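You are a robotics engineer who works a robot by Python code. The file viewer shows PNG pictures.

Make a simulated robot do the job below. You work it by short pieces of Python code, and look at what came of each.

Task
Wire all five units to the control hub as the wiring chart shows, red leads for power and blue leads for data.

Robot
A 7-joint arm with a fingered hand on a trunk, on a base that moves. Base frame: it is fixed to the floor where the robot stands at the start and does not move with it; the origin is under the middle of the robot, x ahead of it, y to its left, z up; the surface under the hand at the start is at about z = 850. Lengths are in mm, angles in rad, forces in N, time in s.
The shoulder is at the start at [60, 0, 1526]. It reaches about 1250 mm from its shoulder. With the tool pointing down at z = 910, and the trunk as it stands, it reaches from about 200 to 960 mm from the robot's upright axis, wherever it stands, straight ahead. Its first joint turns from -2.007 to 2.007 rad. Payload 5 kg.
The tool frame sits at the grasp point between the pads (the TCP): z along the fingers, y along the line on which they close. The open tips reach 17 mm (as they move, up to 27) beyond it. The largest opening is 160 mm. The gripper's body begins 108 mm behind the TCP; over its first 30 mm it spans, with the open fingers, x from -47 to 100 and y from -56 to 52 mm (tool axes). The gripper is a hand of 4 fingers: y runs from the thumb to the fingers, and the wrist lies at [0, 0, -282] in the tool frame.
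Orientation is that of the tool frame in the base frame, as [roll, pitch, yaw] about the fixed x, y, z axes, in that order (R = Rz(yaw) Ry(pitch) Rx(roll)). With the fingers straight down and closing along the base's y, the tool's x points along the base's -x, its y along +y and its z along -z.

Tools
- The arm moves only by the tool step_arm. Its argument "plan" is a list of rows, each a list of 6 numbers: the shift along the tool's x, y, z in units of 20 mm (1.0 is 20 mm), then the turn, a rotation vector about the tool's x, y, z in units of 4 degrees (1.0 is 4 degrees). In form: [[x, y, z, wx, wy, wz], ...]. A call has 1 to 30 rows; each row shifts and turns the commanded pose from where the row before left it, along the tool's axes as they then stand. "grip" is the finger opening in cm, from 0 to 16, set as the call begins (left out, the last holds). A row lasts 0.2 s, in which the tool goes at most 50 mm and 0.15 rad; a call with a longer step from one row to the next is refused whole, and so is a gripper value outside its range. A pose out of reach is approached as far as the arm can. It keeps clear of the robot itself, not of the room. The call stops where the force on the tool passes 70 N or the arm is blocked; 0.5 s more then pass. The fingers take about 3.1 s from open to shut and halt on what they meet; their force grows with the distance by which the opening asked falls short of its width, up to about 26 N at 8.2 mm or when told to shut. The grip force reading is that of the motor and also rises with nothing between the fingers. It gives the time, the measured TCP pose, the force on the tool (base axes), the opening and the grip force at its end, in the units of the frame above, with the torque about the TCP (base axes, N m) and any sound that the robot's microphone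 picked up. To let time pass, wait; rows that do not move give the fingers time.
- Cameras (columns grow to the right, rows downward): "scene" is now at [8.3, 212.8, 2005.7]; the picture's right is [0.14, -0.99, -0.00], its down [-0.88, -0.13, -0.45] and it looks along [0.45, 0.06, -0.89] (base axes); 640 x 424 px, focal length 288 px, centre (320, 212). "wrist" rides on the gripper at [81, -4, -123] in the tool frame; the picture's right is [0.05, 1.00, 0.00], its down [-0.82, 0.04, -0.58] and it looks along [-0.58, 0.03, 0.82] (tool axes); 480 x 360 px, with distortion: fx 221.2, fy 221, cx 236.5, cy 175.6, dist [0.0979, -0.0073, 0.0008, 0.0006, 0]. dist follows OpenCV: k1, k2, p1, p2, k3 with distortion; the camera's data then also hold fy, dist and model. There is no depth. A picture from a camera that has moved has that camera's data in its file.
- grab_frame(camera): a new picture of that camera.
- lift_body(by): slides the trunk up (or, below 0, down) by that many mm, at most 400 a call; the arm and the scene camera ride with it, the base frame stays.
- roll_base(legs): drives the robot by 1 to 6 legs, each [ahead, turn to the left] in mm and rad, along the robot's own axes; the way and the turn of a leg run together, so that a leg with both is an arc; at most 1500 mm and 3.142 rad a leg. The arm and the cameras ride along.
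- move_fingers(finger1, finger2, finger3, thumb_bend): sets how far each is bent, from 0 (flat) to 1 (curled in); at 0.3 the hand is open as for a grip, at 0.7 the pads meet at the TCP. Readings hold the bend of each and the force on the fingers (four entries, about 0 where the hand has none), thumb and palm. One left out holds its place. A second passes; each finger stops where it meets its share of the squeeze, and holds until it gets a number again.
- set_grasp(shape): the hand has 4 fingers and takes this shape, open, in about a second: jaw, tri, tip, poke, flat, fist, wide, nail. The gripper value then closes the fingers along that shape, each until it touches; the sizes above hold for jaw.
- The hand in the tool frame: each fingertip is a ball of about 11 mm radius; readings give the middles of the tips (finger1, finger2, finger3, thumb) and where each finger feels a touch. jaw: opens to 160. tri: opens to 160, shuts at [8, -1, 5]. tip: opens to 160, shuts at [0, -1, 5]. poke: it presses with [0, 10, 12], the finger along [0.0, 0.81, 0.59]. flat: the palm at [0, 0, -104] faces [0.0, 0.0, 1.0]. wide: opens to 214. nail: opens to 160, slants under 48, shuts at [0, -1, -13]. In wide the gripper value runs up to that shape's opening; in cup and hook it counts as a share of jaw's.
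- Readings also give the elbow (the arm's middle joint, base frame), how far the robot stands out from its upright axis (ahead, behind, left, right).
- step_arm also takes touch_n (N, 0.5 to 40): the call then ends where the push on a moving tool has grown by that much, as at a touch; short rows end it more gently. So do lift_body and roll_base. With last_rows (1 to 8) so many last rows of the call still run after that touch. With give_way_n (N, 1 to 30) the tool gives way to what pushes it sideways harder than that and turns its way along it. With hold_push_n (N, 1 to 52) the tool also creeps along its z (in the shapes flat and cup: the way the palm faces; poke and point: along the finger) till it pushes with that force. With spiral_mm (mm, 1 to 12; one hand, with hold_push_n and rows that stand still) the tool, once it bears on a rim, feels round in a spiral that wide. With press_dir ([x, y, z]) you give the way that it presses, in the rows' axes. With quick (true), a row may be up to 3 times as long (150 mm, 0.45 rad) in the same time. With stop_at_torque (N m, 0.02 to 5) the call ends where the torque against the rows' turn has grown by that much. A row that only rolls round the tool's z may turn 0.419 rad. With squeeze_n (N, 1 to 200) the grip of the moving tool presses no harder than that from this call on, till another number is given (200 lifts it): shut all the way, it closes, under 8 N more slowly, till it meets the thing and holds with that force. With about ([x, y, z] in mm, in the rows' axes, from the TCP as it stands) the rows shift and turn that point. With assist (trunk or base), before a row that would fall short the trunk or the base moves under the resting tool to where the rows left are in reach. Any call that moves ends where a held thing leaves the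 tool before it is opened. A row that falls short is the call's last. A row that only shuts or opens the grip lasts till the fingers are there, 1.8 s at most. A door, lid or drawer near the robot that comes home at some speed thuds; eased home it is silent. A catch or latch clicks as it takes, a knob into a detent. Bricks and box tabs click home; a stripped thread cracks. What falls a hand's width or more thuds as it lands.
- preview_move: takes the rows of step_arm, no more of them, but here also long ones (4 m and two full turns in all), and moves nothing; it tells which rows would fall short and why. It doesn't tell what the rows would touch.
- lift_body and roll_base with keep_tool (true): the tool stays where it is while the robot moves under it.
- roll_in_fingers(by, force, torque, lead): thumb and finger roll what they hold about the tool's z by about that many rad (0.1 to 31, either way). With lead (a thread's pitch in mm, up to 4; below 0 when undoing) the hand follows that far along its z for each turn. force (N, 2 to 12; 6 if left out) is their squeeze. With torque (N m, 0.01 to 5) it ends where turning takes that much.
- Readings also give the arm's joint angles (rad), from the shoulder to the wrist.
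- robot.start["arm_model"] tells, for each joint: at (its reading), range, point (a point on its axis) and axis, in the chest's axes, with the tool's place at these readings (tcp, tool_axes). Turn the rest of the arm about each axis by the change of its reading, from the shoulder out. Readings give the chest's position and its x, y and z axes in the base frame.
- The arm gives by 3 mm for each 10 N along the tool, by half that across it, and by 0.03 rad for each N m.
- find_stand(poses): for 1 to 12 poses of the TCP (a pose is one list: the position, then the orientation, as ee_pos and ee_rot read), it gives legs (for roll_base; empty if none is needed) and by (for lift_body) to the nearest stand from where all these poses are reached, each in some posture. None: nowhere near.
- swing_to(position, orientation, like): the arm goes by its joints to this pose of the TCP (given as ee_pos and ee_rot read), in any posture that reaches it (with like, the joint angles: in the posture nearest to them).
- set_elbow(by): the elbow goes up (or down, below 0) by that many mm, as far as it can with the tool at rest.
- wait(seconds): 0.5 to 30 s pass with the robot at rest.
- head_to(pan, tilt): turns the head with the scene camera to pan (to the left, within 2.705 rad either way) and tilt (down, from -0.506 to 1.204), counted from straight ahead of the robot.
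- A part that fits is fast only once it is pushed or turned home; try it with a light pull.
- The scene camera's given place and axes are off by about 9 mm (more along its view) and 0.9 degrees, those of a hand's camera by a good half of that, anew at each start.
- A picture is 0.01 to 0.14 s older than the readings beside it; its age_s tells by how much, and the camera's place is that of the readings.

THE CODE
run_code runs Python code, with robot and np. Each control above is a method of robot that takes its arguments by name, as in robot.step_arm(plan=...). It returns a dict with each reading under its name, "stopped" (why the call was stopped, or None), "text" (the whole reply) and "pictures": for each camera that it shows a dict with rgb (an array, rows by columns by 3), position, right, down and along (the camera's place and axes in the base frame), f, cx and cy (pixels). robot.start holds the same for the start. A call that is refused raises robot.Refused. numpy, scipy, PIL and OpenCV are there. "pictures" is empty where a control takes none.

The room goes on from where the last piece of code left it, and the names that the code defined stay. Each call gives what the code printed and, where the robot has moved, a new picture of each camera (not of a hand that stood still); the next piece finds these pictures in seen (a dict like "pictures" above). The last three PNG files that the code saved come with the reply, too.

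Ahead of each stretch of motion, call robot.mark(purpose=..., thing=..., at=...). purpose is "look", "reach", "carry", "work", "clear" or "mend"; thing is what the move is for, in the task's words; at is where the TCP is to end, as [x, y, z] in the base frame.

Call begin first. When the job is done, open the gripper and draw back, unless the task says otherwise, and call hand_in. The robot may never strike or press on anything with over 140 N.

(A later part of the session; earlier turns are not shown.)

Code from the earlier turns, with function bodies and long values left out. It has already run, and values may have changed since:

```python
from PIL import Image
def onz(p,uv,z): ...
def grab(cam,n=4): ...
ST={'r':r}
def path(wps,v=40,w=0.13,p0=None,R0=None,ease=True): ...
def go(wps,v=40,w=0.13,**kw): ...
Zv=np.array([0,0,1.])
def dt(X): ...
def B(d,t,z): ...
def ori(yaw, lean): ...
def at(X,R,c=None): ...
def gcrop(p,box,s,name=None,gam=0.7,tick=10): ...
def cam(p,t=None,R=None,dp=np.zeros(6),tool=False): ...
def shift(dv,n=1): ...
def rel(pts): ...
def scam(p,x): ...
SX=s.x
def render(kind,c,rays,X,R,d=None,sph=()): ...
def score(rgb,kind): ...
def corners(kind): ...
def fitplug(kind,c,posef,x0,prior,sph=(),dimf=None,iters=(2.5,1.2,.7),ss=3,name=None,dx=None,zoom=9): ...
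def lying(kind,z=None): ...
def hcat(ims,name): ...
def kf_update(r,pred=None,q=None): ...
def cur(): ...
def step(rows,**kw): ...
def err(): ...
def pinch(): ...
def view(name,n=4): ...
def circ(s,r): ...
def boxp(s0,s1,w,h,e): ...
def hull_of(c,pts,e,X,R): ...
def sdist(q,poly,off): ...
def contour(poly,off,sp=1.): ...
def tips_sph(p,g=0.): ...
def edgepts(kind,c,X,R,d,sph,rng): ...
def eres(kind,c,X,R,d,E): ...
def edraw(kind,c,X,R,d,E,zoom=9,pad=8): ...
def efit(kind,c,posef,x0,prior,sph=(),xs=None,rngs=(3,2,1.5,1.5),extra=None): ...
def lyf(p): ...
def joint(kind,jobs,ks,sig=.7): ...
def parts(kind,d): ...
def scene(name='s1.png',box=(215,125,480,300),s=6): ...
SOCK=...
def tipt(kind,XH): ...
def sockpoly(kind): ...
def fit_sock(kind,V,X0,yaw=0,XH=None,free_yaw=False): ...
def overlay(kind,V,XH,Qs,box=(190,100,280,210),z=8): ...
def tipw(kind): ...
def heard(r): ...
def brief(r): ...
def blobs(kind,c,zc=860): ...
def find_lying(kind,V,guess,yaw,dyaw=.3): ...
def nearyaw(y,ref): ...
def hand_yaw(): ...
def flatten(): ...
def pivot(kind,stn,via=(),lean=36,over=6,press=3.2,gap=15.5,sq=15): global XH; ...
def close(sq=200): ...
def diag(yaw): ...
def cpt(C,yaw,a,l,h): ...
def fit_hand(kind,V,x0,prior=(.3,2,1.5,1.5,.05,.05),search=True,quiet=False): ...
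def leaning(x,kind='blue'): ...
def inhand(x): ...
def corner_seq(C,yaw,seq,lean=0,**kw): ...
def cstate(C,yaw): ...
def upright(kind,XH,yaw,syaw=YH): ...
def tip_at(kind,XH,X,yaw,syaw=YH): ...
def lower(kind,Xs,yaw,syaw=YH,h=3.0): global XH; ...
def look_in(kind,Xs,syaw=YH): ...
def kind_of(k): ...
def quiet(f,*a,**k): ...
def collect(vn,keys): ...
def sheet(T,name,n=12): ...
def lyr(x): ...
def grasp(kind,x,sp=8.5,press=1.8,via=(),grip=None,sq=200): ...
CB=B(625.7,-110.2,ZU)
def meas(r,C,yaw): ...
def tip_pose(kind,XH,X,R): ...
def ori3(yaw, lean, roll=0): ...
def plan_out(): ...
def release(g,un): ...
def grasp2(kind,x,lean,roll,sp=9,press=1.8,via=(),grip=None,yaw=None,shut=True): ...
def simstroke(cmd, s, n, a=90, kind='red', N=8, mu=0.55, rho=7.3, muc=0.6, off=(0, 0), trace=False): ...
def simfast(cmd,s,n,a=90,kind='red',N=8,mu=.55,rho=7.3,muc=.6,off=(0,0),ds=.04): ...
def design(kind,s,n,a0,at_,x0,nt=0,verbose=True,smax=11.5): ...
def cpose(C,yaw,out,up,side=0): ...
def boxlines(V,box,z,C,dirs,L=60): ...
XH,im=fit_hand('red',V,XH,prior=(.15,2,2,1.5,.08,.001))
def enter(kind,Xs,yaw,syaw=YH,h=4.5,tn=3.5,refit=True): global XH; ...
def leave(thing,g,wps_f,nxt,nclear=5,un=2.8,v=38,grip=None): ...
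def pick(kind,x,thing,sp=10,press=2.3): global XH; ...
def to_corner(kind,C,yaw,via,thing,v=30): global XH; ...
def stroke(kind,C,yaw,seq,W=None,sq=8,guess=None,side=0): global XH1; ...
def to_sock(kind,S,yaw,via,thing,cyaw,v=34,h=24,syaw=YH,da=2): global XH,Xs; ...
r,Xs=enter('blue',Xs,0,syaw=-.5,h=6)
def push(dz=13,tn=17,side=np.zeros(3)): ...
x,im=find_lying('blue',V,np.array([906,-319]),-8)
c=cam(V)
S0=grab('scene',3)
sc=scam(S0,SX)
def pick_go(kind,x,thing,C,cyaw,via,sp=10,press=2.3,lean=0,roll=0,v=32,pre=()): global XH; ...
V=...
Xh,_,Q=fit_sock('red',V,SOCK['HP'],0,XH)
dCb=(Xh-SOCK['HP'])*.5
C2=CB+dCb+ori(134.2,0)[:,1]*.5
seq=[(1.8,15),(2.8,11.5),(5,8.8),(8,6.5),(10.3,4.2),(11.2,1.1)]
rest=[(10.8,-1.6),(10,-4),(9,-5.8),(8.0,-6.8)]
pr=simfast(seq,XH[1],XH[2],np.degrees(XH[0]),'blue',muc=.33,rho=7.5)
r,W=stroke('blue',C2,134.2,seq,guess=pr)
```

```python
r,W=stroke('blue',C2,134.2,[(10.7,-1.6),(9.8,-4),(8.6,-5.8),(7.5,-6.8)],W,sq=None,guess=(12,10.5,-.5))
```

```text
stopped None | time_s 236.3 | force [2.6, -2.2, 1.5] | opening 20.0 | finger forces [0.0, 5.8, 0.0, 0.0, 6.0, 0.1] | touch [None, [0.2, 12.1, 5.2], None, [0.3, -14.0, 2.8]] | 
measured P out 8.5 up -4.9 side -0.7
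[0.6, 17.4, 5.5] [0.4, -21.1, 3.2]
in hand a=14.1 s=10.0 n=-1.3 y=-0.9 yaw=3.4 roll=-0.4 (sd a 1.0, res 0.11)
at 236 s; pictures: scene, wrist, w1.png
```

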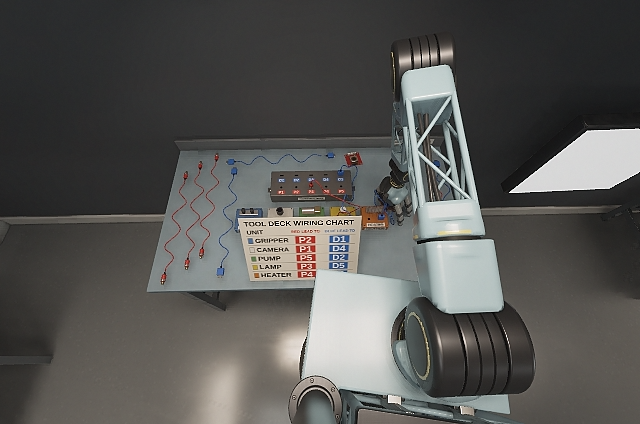

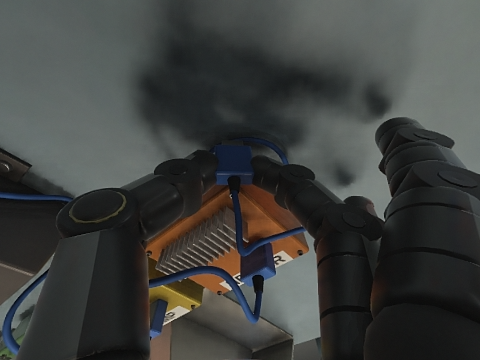

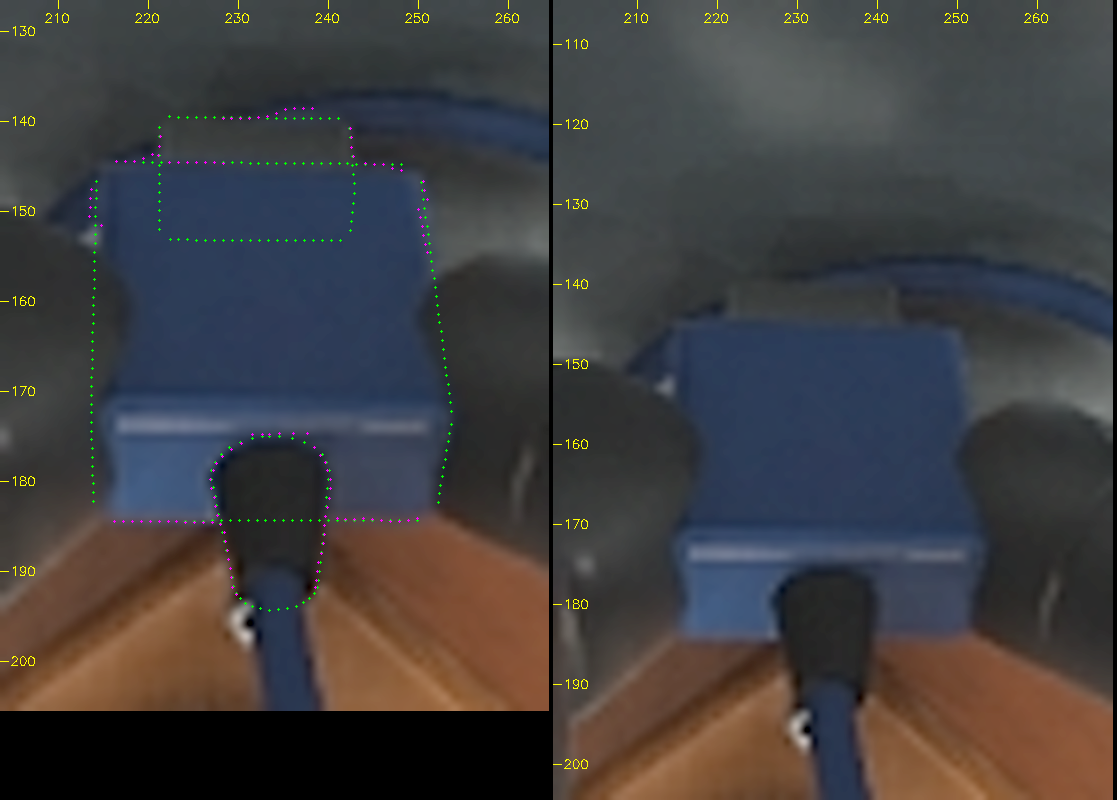

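```python
P0=B(*pinch()); print(dt(SOCK['D3']))
r=to_sock('blue',SOCK['D3'],180,[at(P0+diag(134.2)*14+Zv*70,ori(138,2)),at(B(720,-50,1040),ori(155,9)),at(B(778,110,1065),ori(172,16)),at(B(783,205,1020),ori(179,19))],'blue lead from the HEATER: second plug to hub socket D3',134.2,da=6)
```

```text
[781.27 212.3  910.3 ]
stopped None | time_s 240.5 | force [0.5, -0.7, -1.0] | opening 19.1 | finger forces [0.0, 21.7, 0.1, 0.0, 21.6, 0.0] | touch [None, [0.5, 12.0, 4.8], None, [0.4, -14.0, 3.0]] | 
[[29.3, 95.5, 4.5], [0.4, 16.0, 4.5], [-30.0, 94.6, 3.7], [-0.2, -19.5, 3.3]] [-0.663, 1.543, -0.518, 0.89, -2.489, -1.204, -1.545] [467.0, 291.1, 1504.6]
in hand a=19.5 s=10.5 n=-1.2 y=-0.5 yaw=3.9 roll=2.7 (sd a 0.7, res 0.13)
socket [780.57 212.19 910.3 ] off map [-0.7  -0.11] yaw -1.6 grow -0.07 n 79 score 6.9
at 240 s; pictures: scene, wrist, w1.png
```

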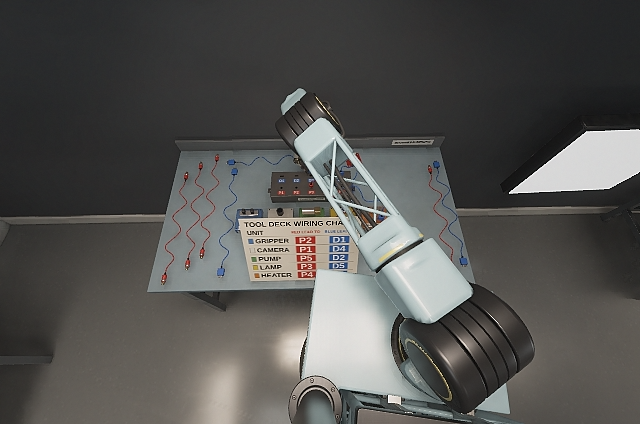

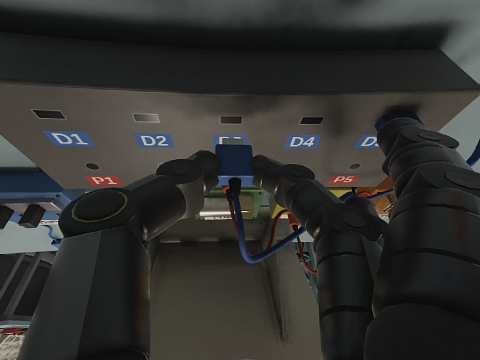

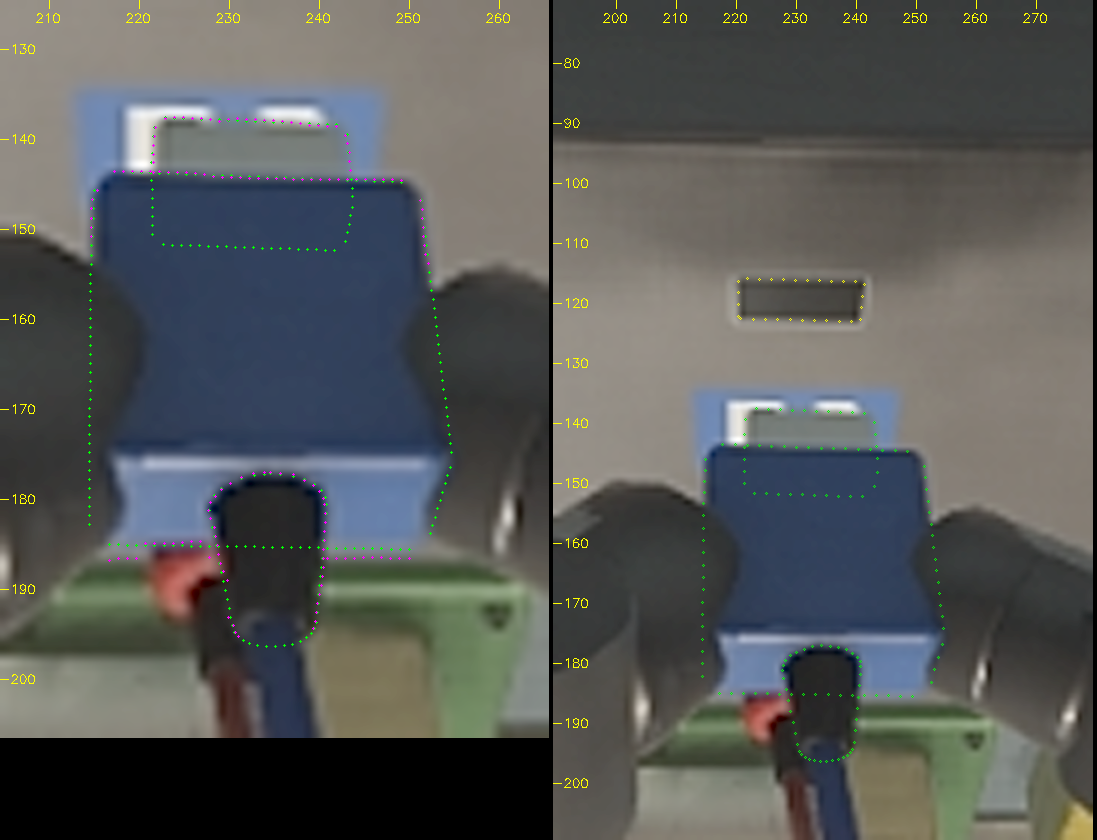

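```python
robot.mark(purpose='work',thing='blue plug into hub socket D3',at=[float(v) for v in tip_at('blue',XH,Xs-Zv*8.7,180)[0]])
r,Xs=enter('blue',Xs,180,syaw=-1.,h=6)
```

```text
in hand a=19.6 s=10.4 n=-1.2 y=-0.4 yaw=3.9 roll=2.3 (sd a 0.7, res 0.09)
socket [780.33 212.14 910.3 ] off map [-0.24 -0.05] yaw -1.0 grow 0.14 n 47 score 4.3
correction [-0.3  -0.12 -4.12]
stopped stopped in row 4: the force on the tool changed by as much as was asked; the commanded pose now lies on the row's line, as far along as the tool got | time_s 243.1 | force [0.7, -0.7, 0.1] | opening 18.9 | finger forces [0.0, 22.4, 0.0, 0.0, 22.4, 0.0] | touch [None, [0.4, 12.9, 5.1], None, [0.9, -12.7, 2.7]] | 
in hand a=20.3 s=10.5 n=-1.3 y=-0.3 yaw=4.1 roll=2.3 (sd a 0.9, res 0.07)
tip-socket [ 0.78  0.46 -2.16]
at 243 s; pictures: scene, wrist, w1.png
```

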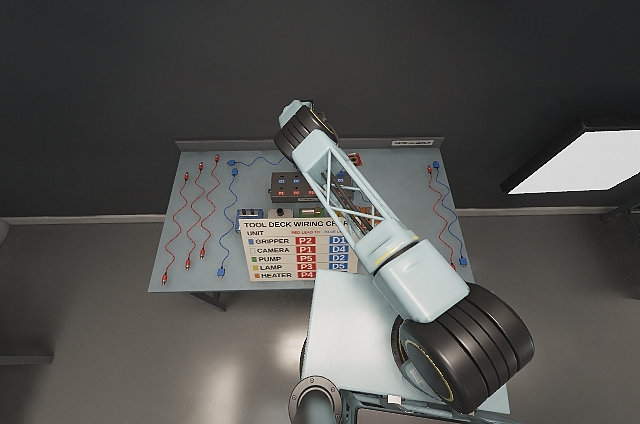

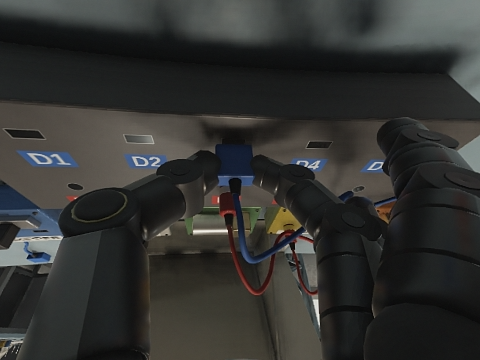

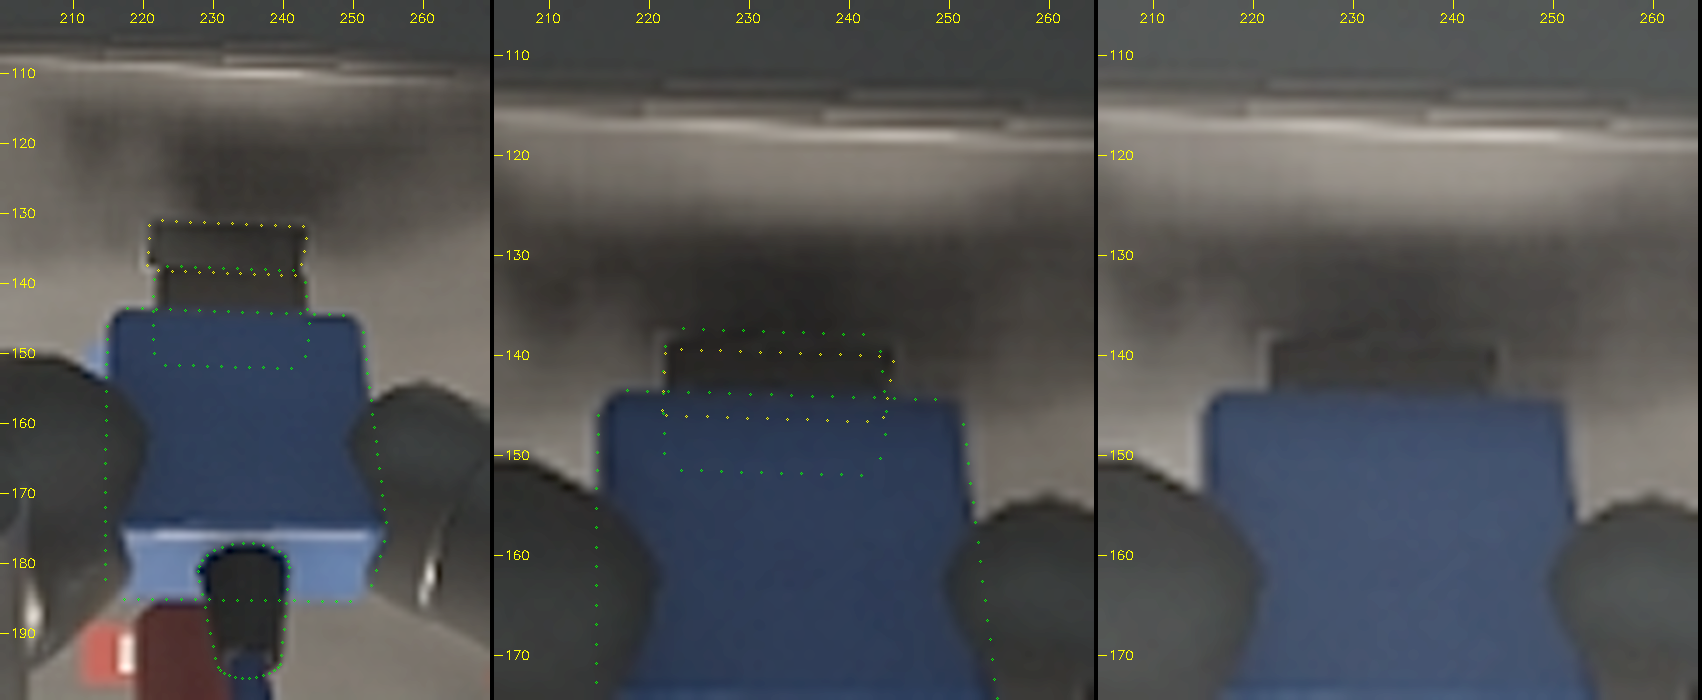

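```python
r=push(11.5)
```

```text
stopped None | time_s 244.5 | force [-0.5, -2.2, 9.4] | opening 19.2 | finger forces [0.1, 25.1, 0.0, 0.1, 23.6, 0.1] | touch [None, [0.5, 13.1, 4.0], None, [0.0, -12.6, 2.7]] | 
['heard: snap']
at 244 s; pictures: scene, wrist, w1.png
```

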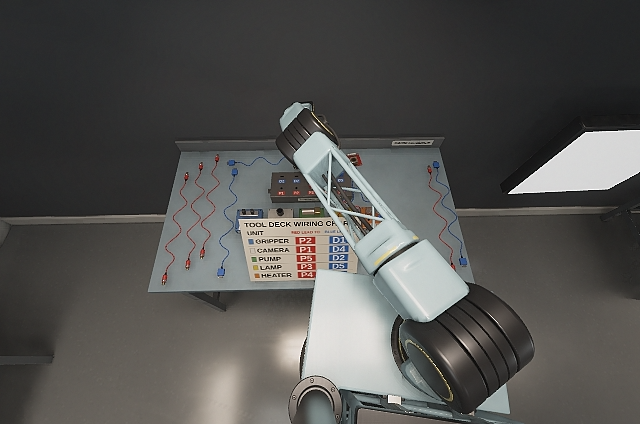

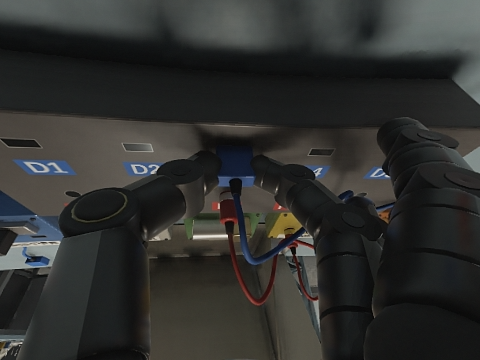

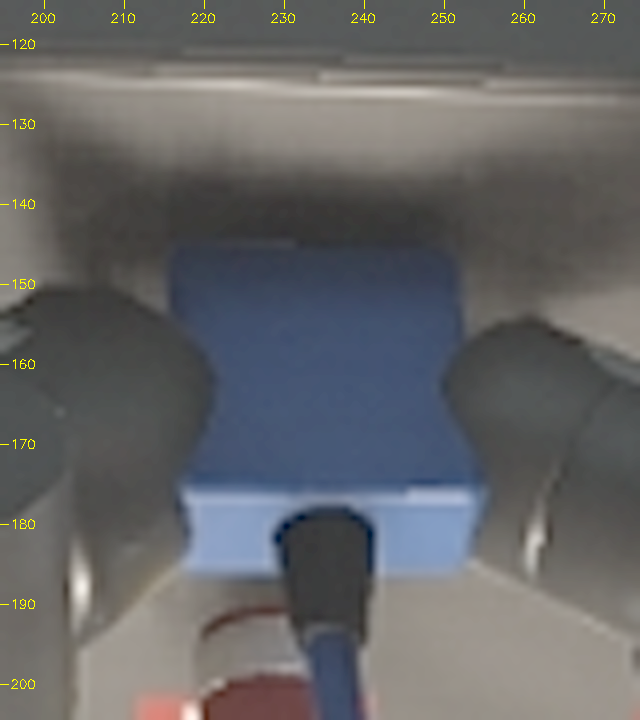

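```python
wps=[at(B(808,190,1050),ori(180,14)),at(B(815,-20,1065),ori(179,6)),at(B(822,-280,990),ori(177,0)),at(B(824,-358,915),ori(176,0))]
print(robot.preview_move(plan=path(wps)[0][:30])['text'][:80])
r=leave('blue plug in hub socket D3',3.2,wps,'red lead for the HEATER: first plug',grip=2.5,v=42)
V=view('n'); s=scene(); x,im=find_lying('red',V,np.array([832,-360]),-4); Image.fromarray(im).save('w1.png')
```

```text
every row is in reach
fingertips at the last pose, as now bent (base frame): [[9
stopped None | time_s 247.1 | force [1.0, -0.7, 4.0] | mean force [0.06, -0.88, 3.61] | opening 32.6 | finger forces [0.1, 0.1, 0.1, 0.1, 4.0, 0.0] | touch [None, None, None, [7.7, -33.1, 18.3]] | 
still touching
lying red rear d=613.8 t=-80.3 heading -43.6 dz 0.1 rms 0.37 res 0.29
at 247 s; pictures: scene, wrist, s1.png, w1.png
```

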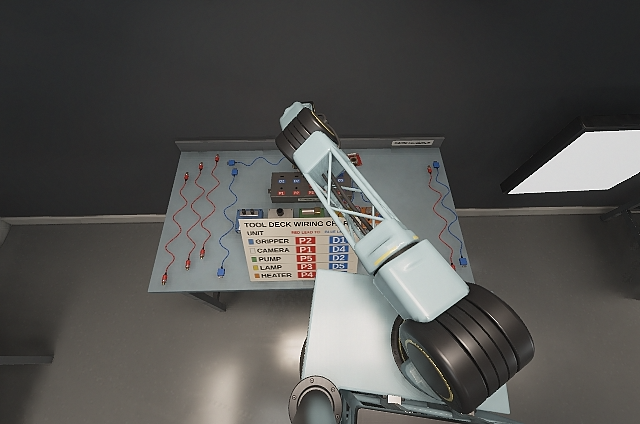

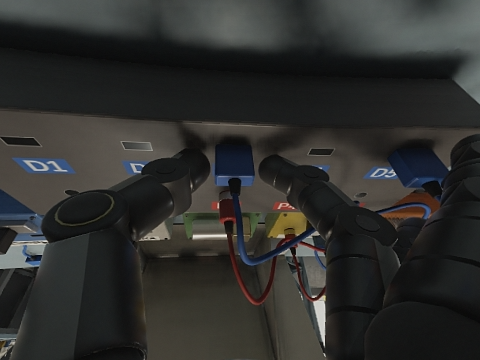

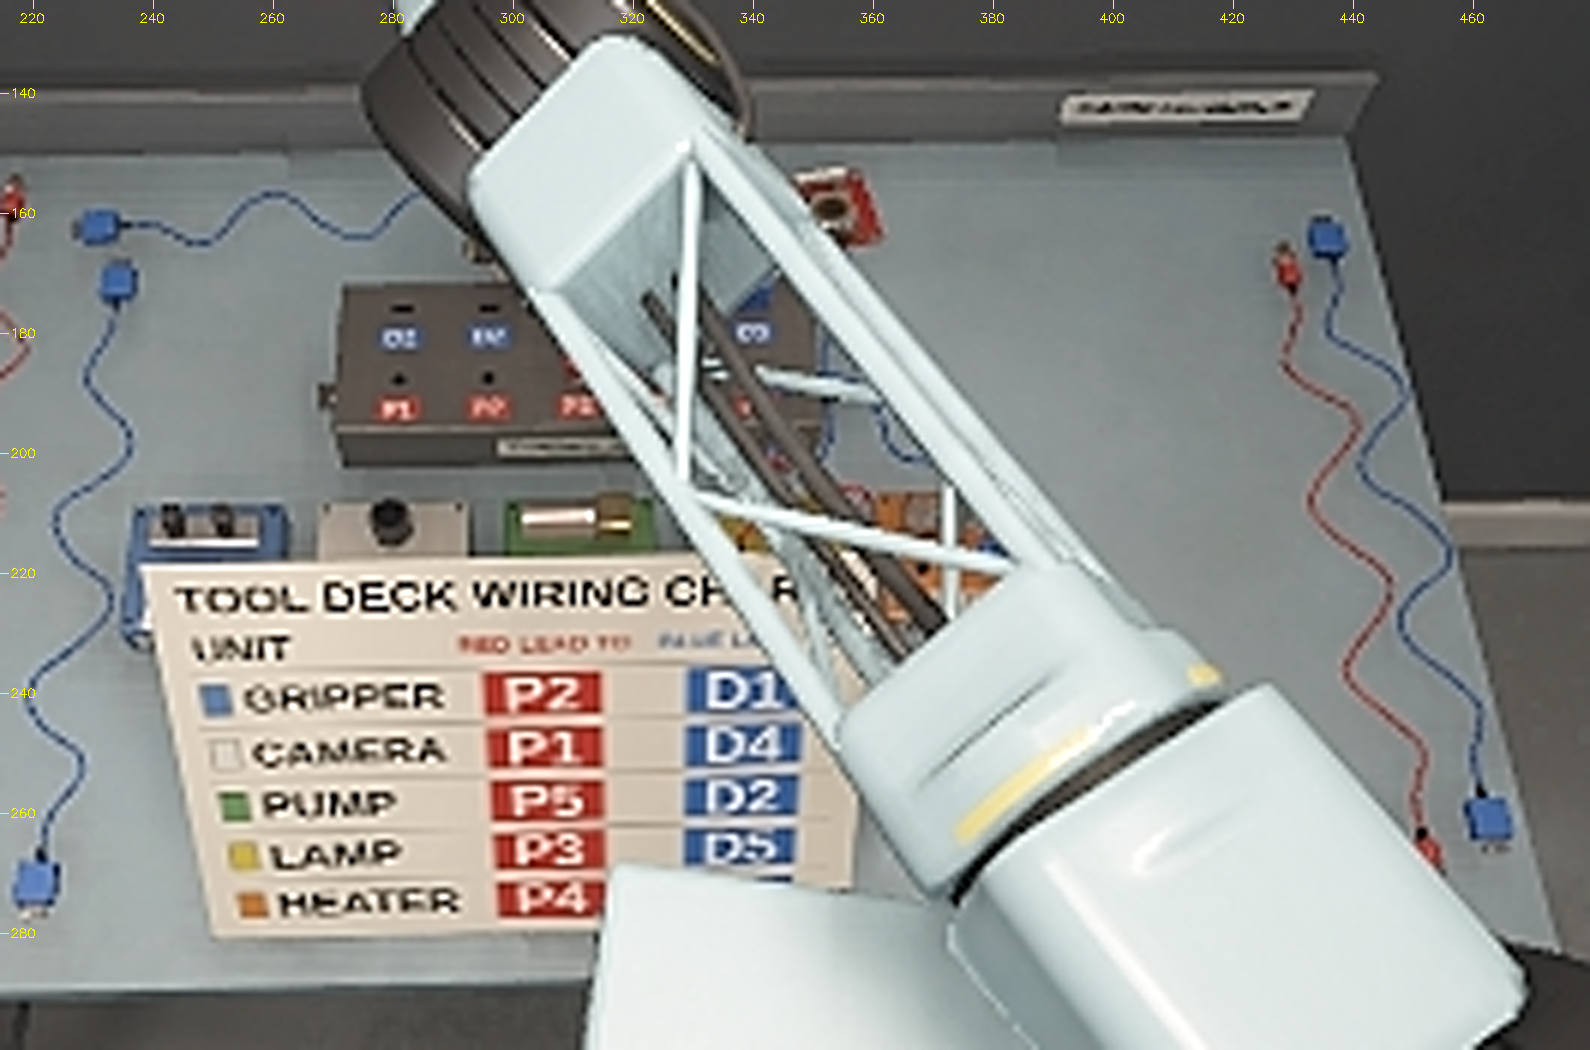

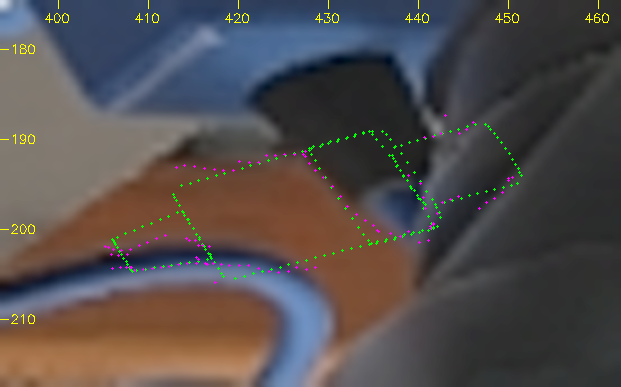

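```python
def leave(thing,g,wps_f,nxt,nclear=5,un=3.2,v=38,grip=None):
    P0=B(*pinch()); p,R=cur(); first=at(P0+Zv*(un+16)-R[:,2]*26,R)
    robot.mark(purpose='clear',thing=thing,at=[float(x) for x in first[0]])
    if g is not None:
        r=step(shift(Zv*un,1)); r=step([[0]*6],grip=g)
        if r['opening']<g*10-4: r=step([[0]*6]*2)
        brief(r)
        if r['opening']<g*10-4 or max(r['finger forces'])>7: print('still touching'); return None
    wps=[first]+wps_f; rows,poses=path(wps,v=v)
    r=step(rows[:nclear])
    if r['stopped'] or max(r['finger forces'])>2.5: brief(r); return None
    robot.mark(purpose='reach',thing=nxt,at=[float(x) for x in wps[-1][0]]); rows=rows[nclear:]; kw={} if grip is None else {'grip':grip}
    while rows:
        r=step(rows[:30],**kw); rows=rows[30:]; kw={}
        if r['stopped']: break
    brief(r); print(r['joint angles'],r['elbow'],pinch()); return r
r=leave('blue plug in hub socket D3',None,wps,'red lead for the HEATER: first plug',grip=2.5,v=42)
if r:
    V=view('n'); s=scene(); x,im=find_lying('red',V,np.array([832,-360]),-4); Image.fromarray(im).save('w1.png')
```

```text
stopped None | time_s 251.8 | force [0.0, 0.4, 0.4] | opening 23.7 | finger forces [0.0, 0.0, 0.1, 0.0, 0.1, 0.0] | 
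[0.009, 1.592, -0.59, 0.906, -2.299, -0.84, -2.306] [561.4, -29.3, 1484.8] [ 821.37 -357.48  914.93]
lying red rear d=818.4 t=-358.7 heading 1.3 dz -0.0 rms 0.06 res 0.30
at 252 s; pictures: scene, wrist, s1.png, w1.png
```

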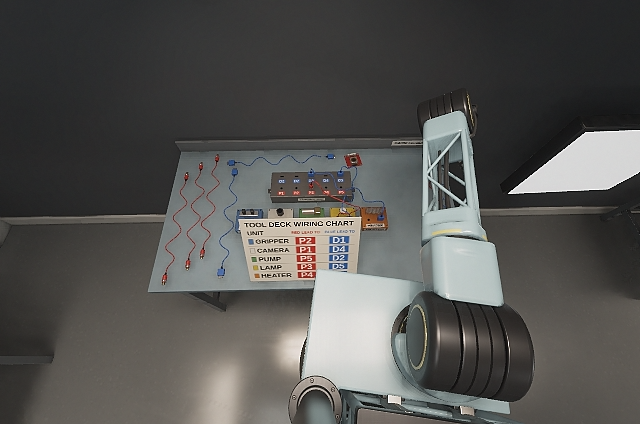

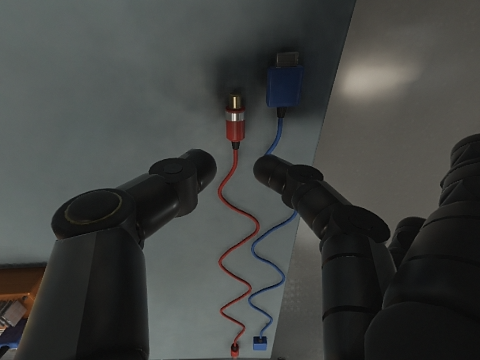

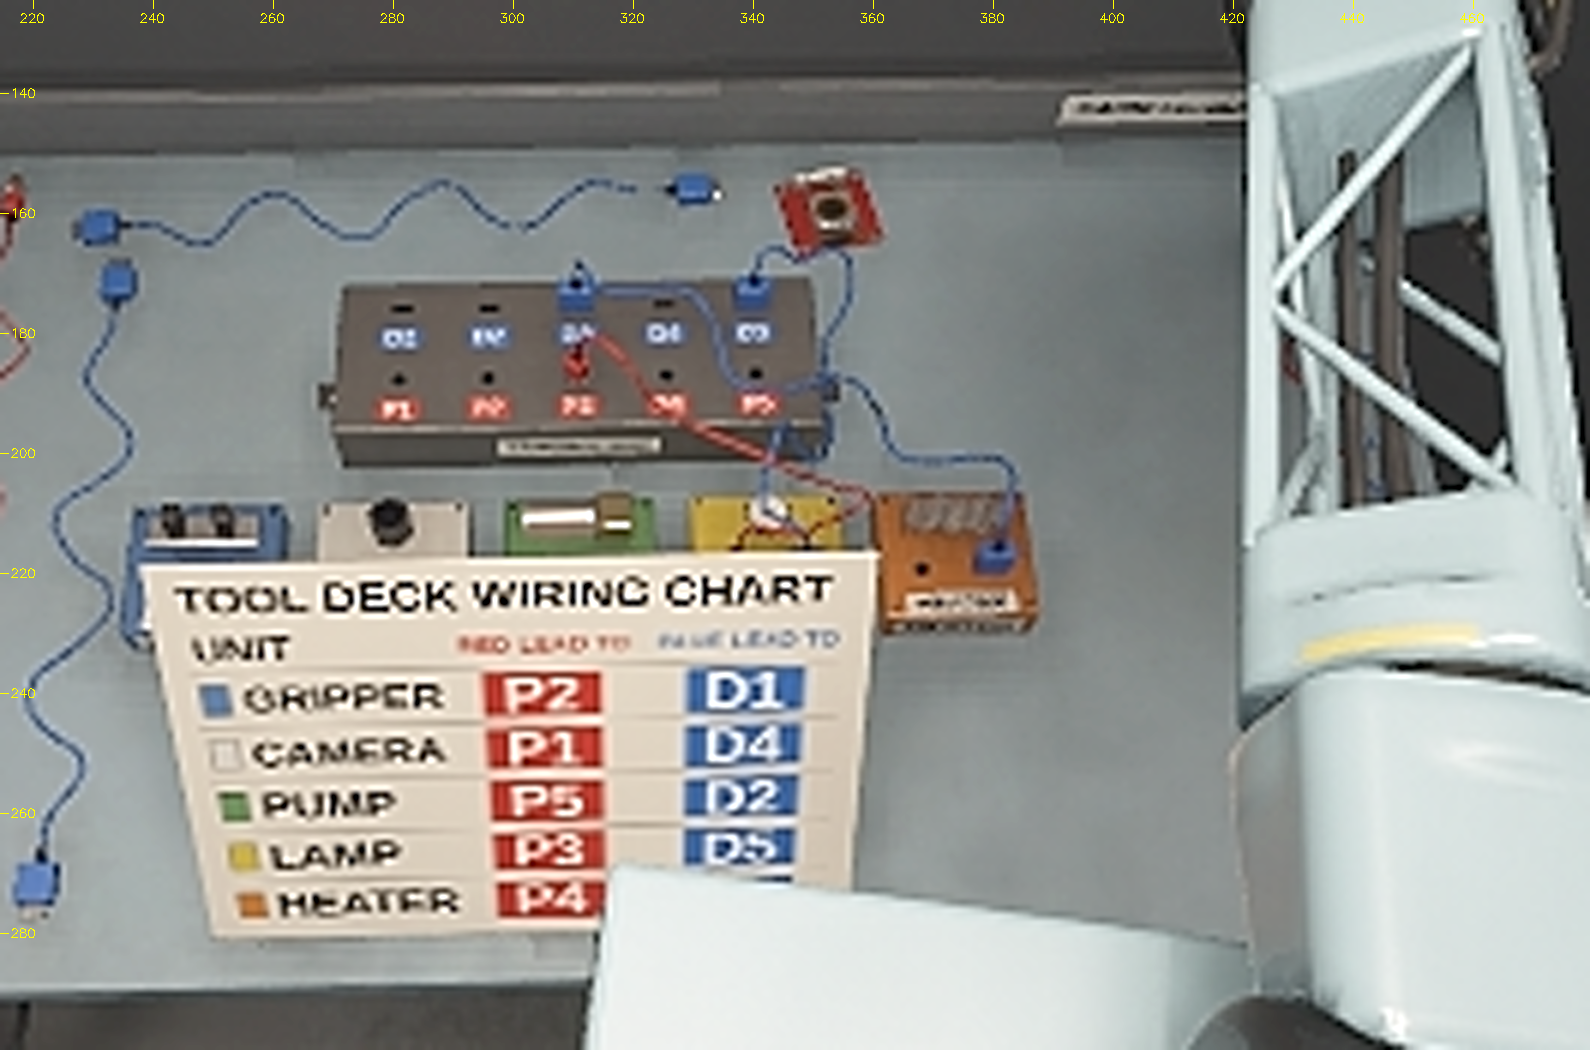

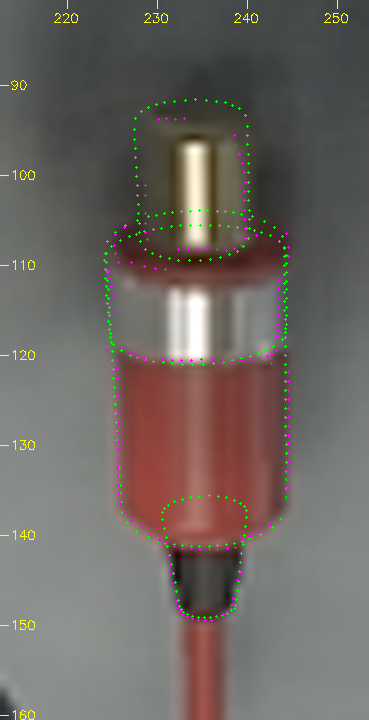

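```python
r,V=pick_go('red',x,'red lead for the HEATER: first plug',CB,134.2,[at(B(790,-315,915),ori(172,0)),at(B(690,-185,930),ori(146,0))],sp=10.5,v=30)
```

```text
at [ 829.94 -359.24  868.28] [0.1, 0.2, -0.6]
lying red rear d=818.0 t=-358.0 heading 0.4 dz -0.3 rms 0.08 res 0.20
corr [-1.44  0.98  0.  ]
bench at [ 830.66 -358.94  864.79] [None, None, None, [-4.0, -28.0, 19.3]] True
stopped None | time_s 256.1 | force [0.1, 1.4, 3.7] | mean force [-0.17, 1.25, 4.2] | opening 10.9 | finger forces [0.1, 22.5, 0.1, 0.0, 23.2, 0.1] | touch [None, [0.3, 6.7, 7.9], None, [0.2, -11.2, 9.2]] | 
stopped None | time_s 259.4 | force [0.8, 0.4, 3.0] | opening 8.8 | finger forces [0.0, 3.3, 0.1, 0.1, 4.2, 0.0] | touch [None, [-3.0, 3.6, 9.2], None, [1.3, -8.7, 11.3]] | 
[534.4, 122.5, 1625.0] [-0.281, 1.302, -0.335, 1.791, -1.777, -0.323, -2.112]
in hand a=90.7 s=8.6 n=4.8 y=0.0 yaw=6.5 roll=-0.0 (sd a 1.1, res 0.18)
at 259 s; pictures: scene, wrist, w1.png
```

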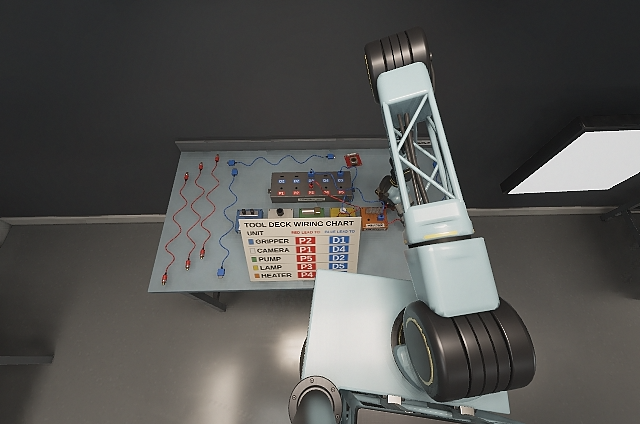

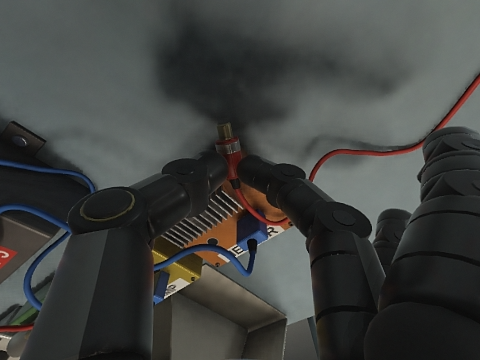

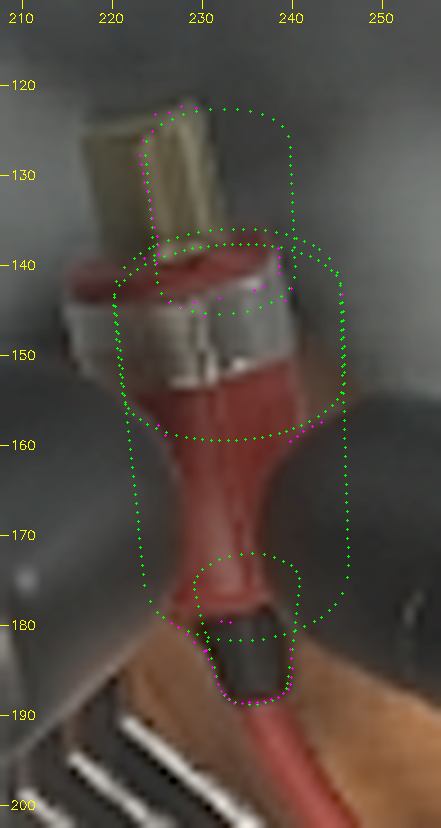

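```python
V=view('c0',2); ims=[]
X1,im=fit_hand('red',V,[1.4,6.5,8,-.8,.2,0],prior=(.15,2,2,1.5,.1,.001),search=True); ims.append(im)
print(ST['r']['fingertips'], pinch()-dt(CB))
hcat(ims+[gcrop(V,(195,105,285,215),8,gam=.55)],'w1.png')
```

```text
in hand a=73.9 s=8.3 n=11.5 y=-1.9 yaw=14.1 roll=0.0 (sd a 1.1, res 0.20)
[[30.4, 115.8, -7.8], [-0.1, 11.7, 4.7], [-30.3, 116.5, -6.8], [-0.7, -16.8, 3.5]] [-0.61 -1.54 19.71]
at 259 s; pictures: w1.png
```

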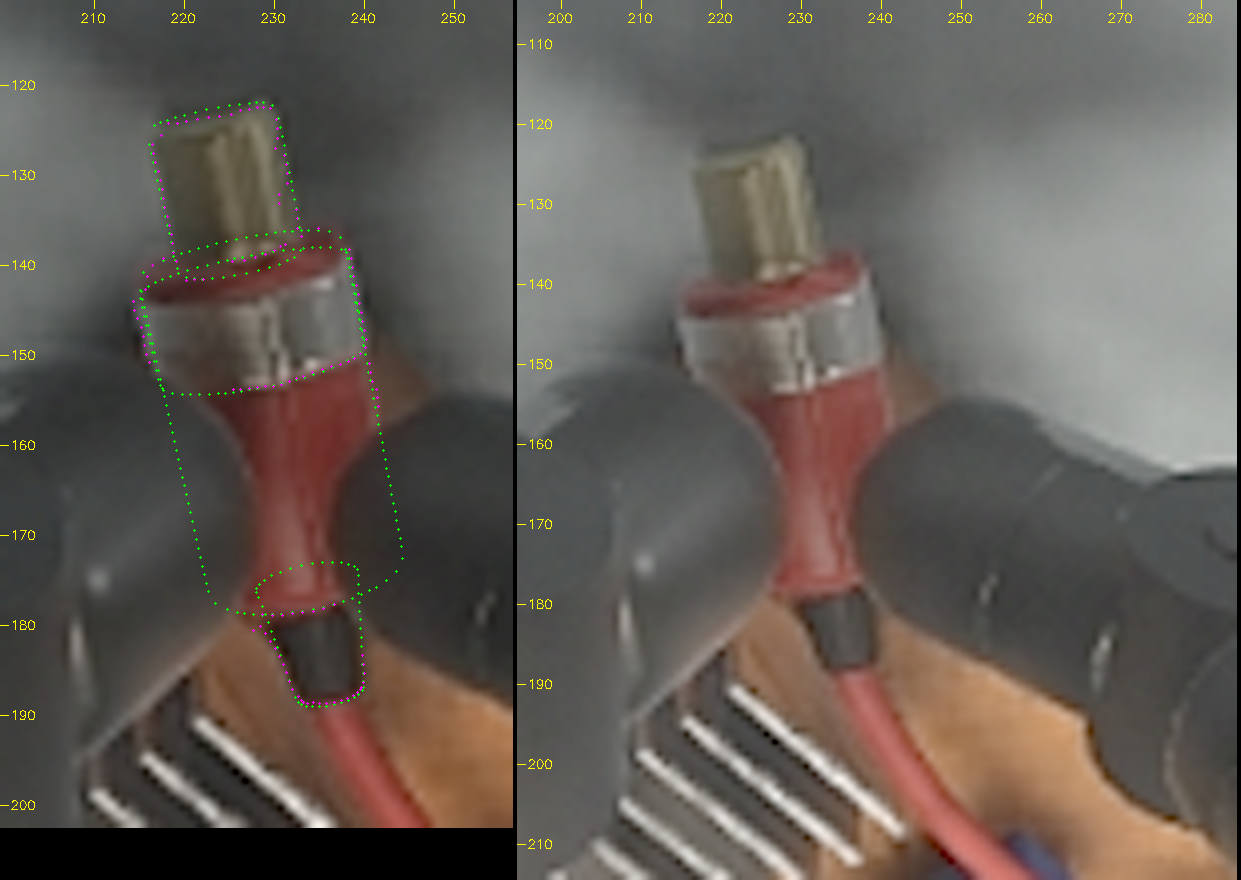

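```python
robot.mark(purpose='mend',thing='red plug (seat it back in the pinch)',at=[float(v) for v in cur()[0]-Zv*9])
o=diag(134.2); yv=ori(134.2,0)[:,1]
r=step(rel([-o*.8-Zv*2,-o*1.3-Zv*4.2,-o*1.5-Zv*6.5,-o*1.5-Zv*8.5])+[[0]*6],squeeze_n=8); brief(r); meas(r,CB,134.2); print(r['fingertips']); W=ST['want']
V=view('c1',2); X1,im=fit_hand('red',V,[1.42,8,6,-1.5,.15,0],prior=(.15,2,2.5,1.5,.1,.001),search=True)
hcat([im,gcrop(V,(195,105,285,215),8,gam=.55)],'w1.png')
```

```text
stopped None | time_s 260.9 | force [-0.4, 1.6, 22.4] | opening 10.6 | finger forces [0.1, 11.0, 0.0, 0.0, 14.7, 0.0] | touch [None, [-2.2, 4.5, 9.1], None, [0.3, -9.6, 9.5]] | 
measured P out -1.5 up 17.8 side 0.7
[[30.0, 108.2, -3.0], [-0.4, 11.0, 4.0], [-30.1, 109.3, -3.7], [0.4, -15.7, 3.3]]
in hand a=79.2 s=9.0 n=8.9 y=-1.2 yaw=13.5 roll=-0.0 (sd a 1.0, res 0.22)
at 261 s; pictures: scene, wrist, w1.png
```

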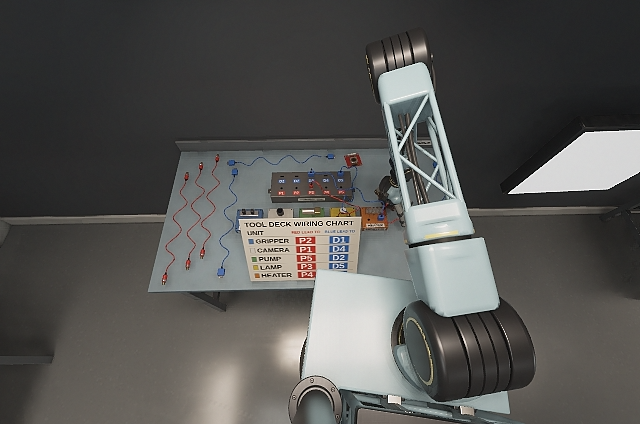

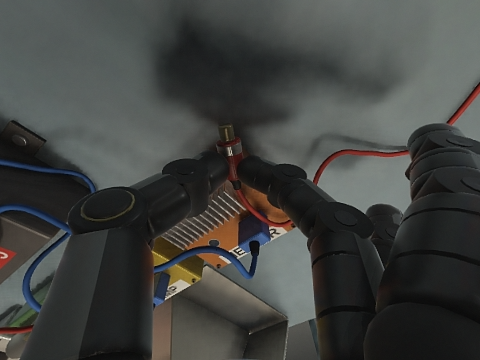

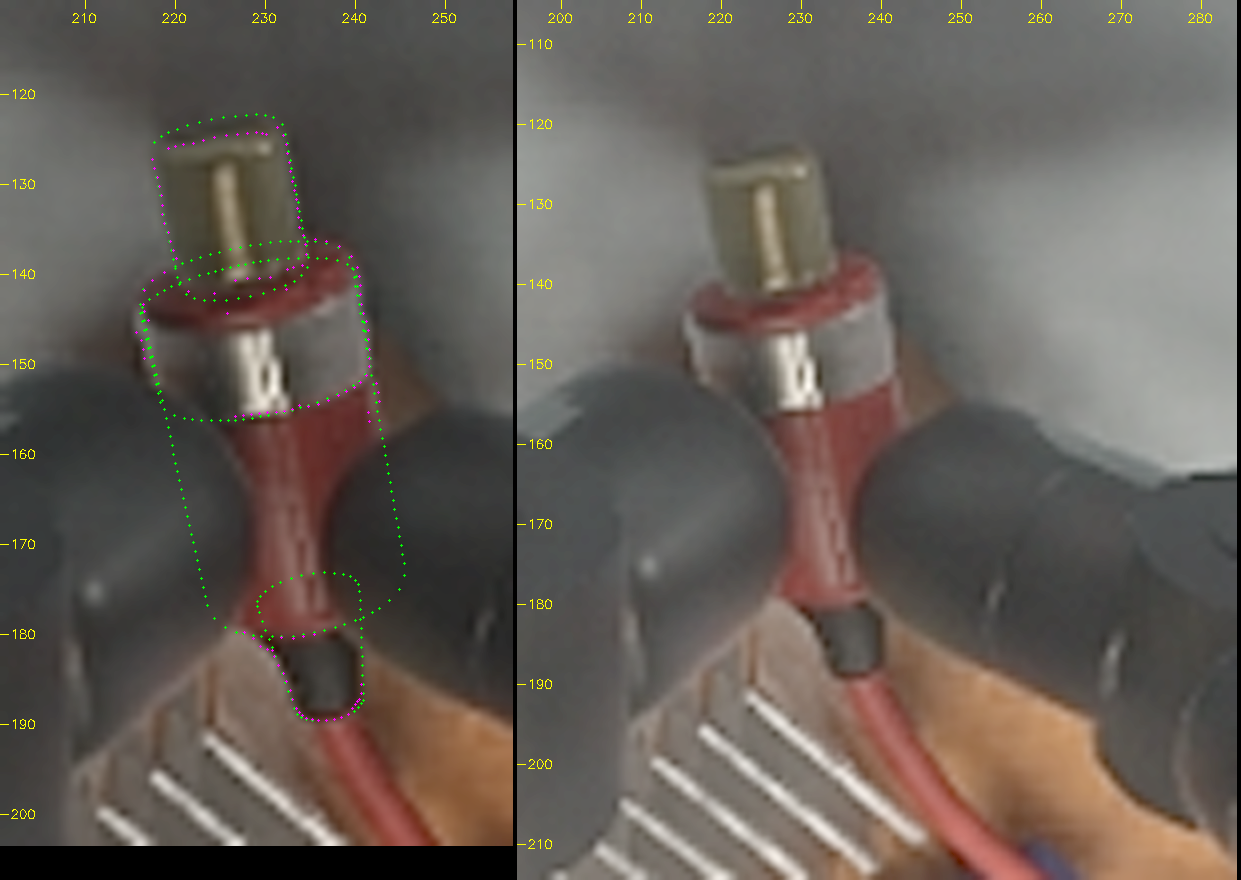

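```python
r=step([[0]*6]*2,grip=.9); brief(r); meas(r,CB,134.2); print(r['fingertips'])
V=view('c1',2); X1,im=fit_hand('red',V,[1.45,9,5,-1.5,.15,0],prior=(.15,2,2.5,1.5,.1,.001),search=True)
hcat([im,gcrop(V,(195,105,285,215),8,gam=.55)],'w1.png')
```

```text
stopped None | time_s 263.0 | force [0.8, -0.7, 2.2] | mean force [0.31, -0.15, 1.05] | opening 9.2 | finger forces [0.0, 0.6, 0.0, 0.0, 0.9, 0.0] | touch [None, [-2.8, 3.2, 11.3], None, [-0.3, -9.1, 12.1]] | 
measured P out 0.4 up 20.4 side -0.9
[[30.3, 108.1, -3.1], [0.5, 10.8, 4.8], [-29.5, 108.3, -2.3], [0.4, -15.7, 3.3]]
in hand a=78.6 s=7.6 n=9.9 y=-1.3 yaw=13.9 roll=-0.0 (sd a 1.1, res 0.18)
at 263 s; pictures: scene, wrist, w1.png
```

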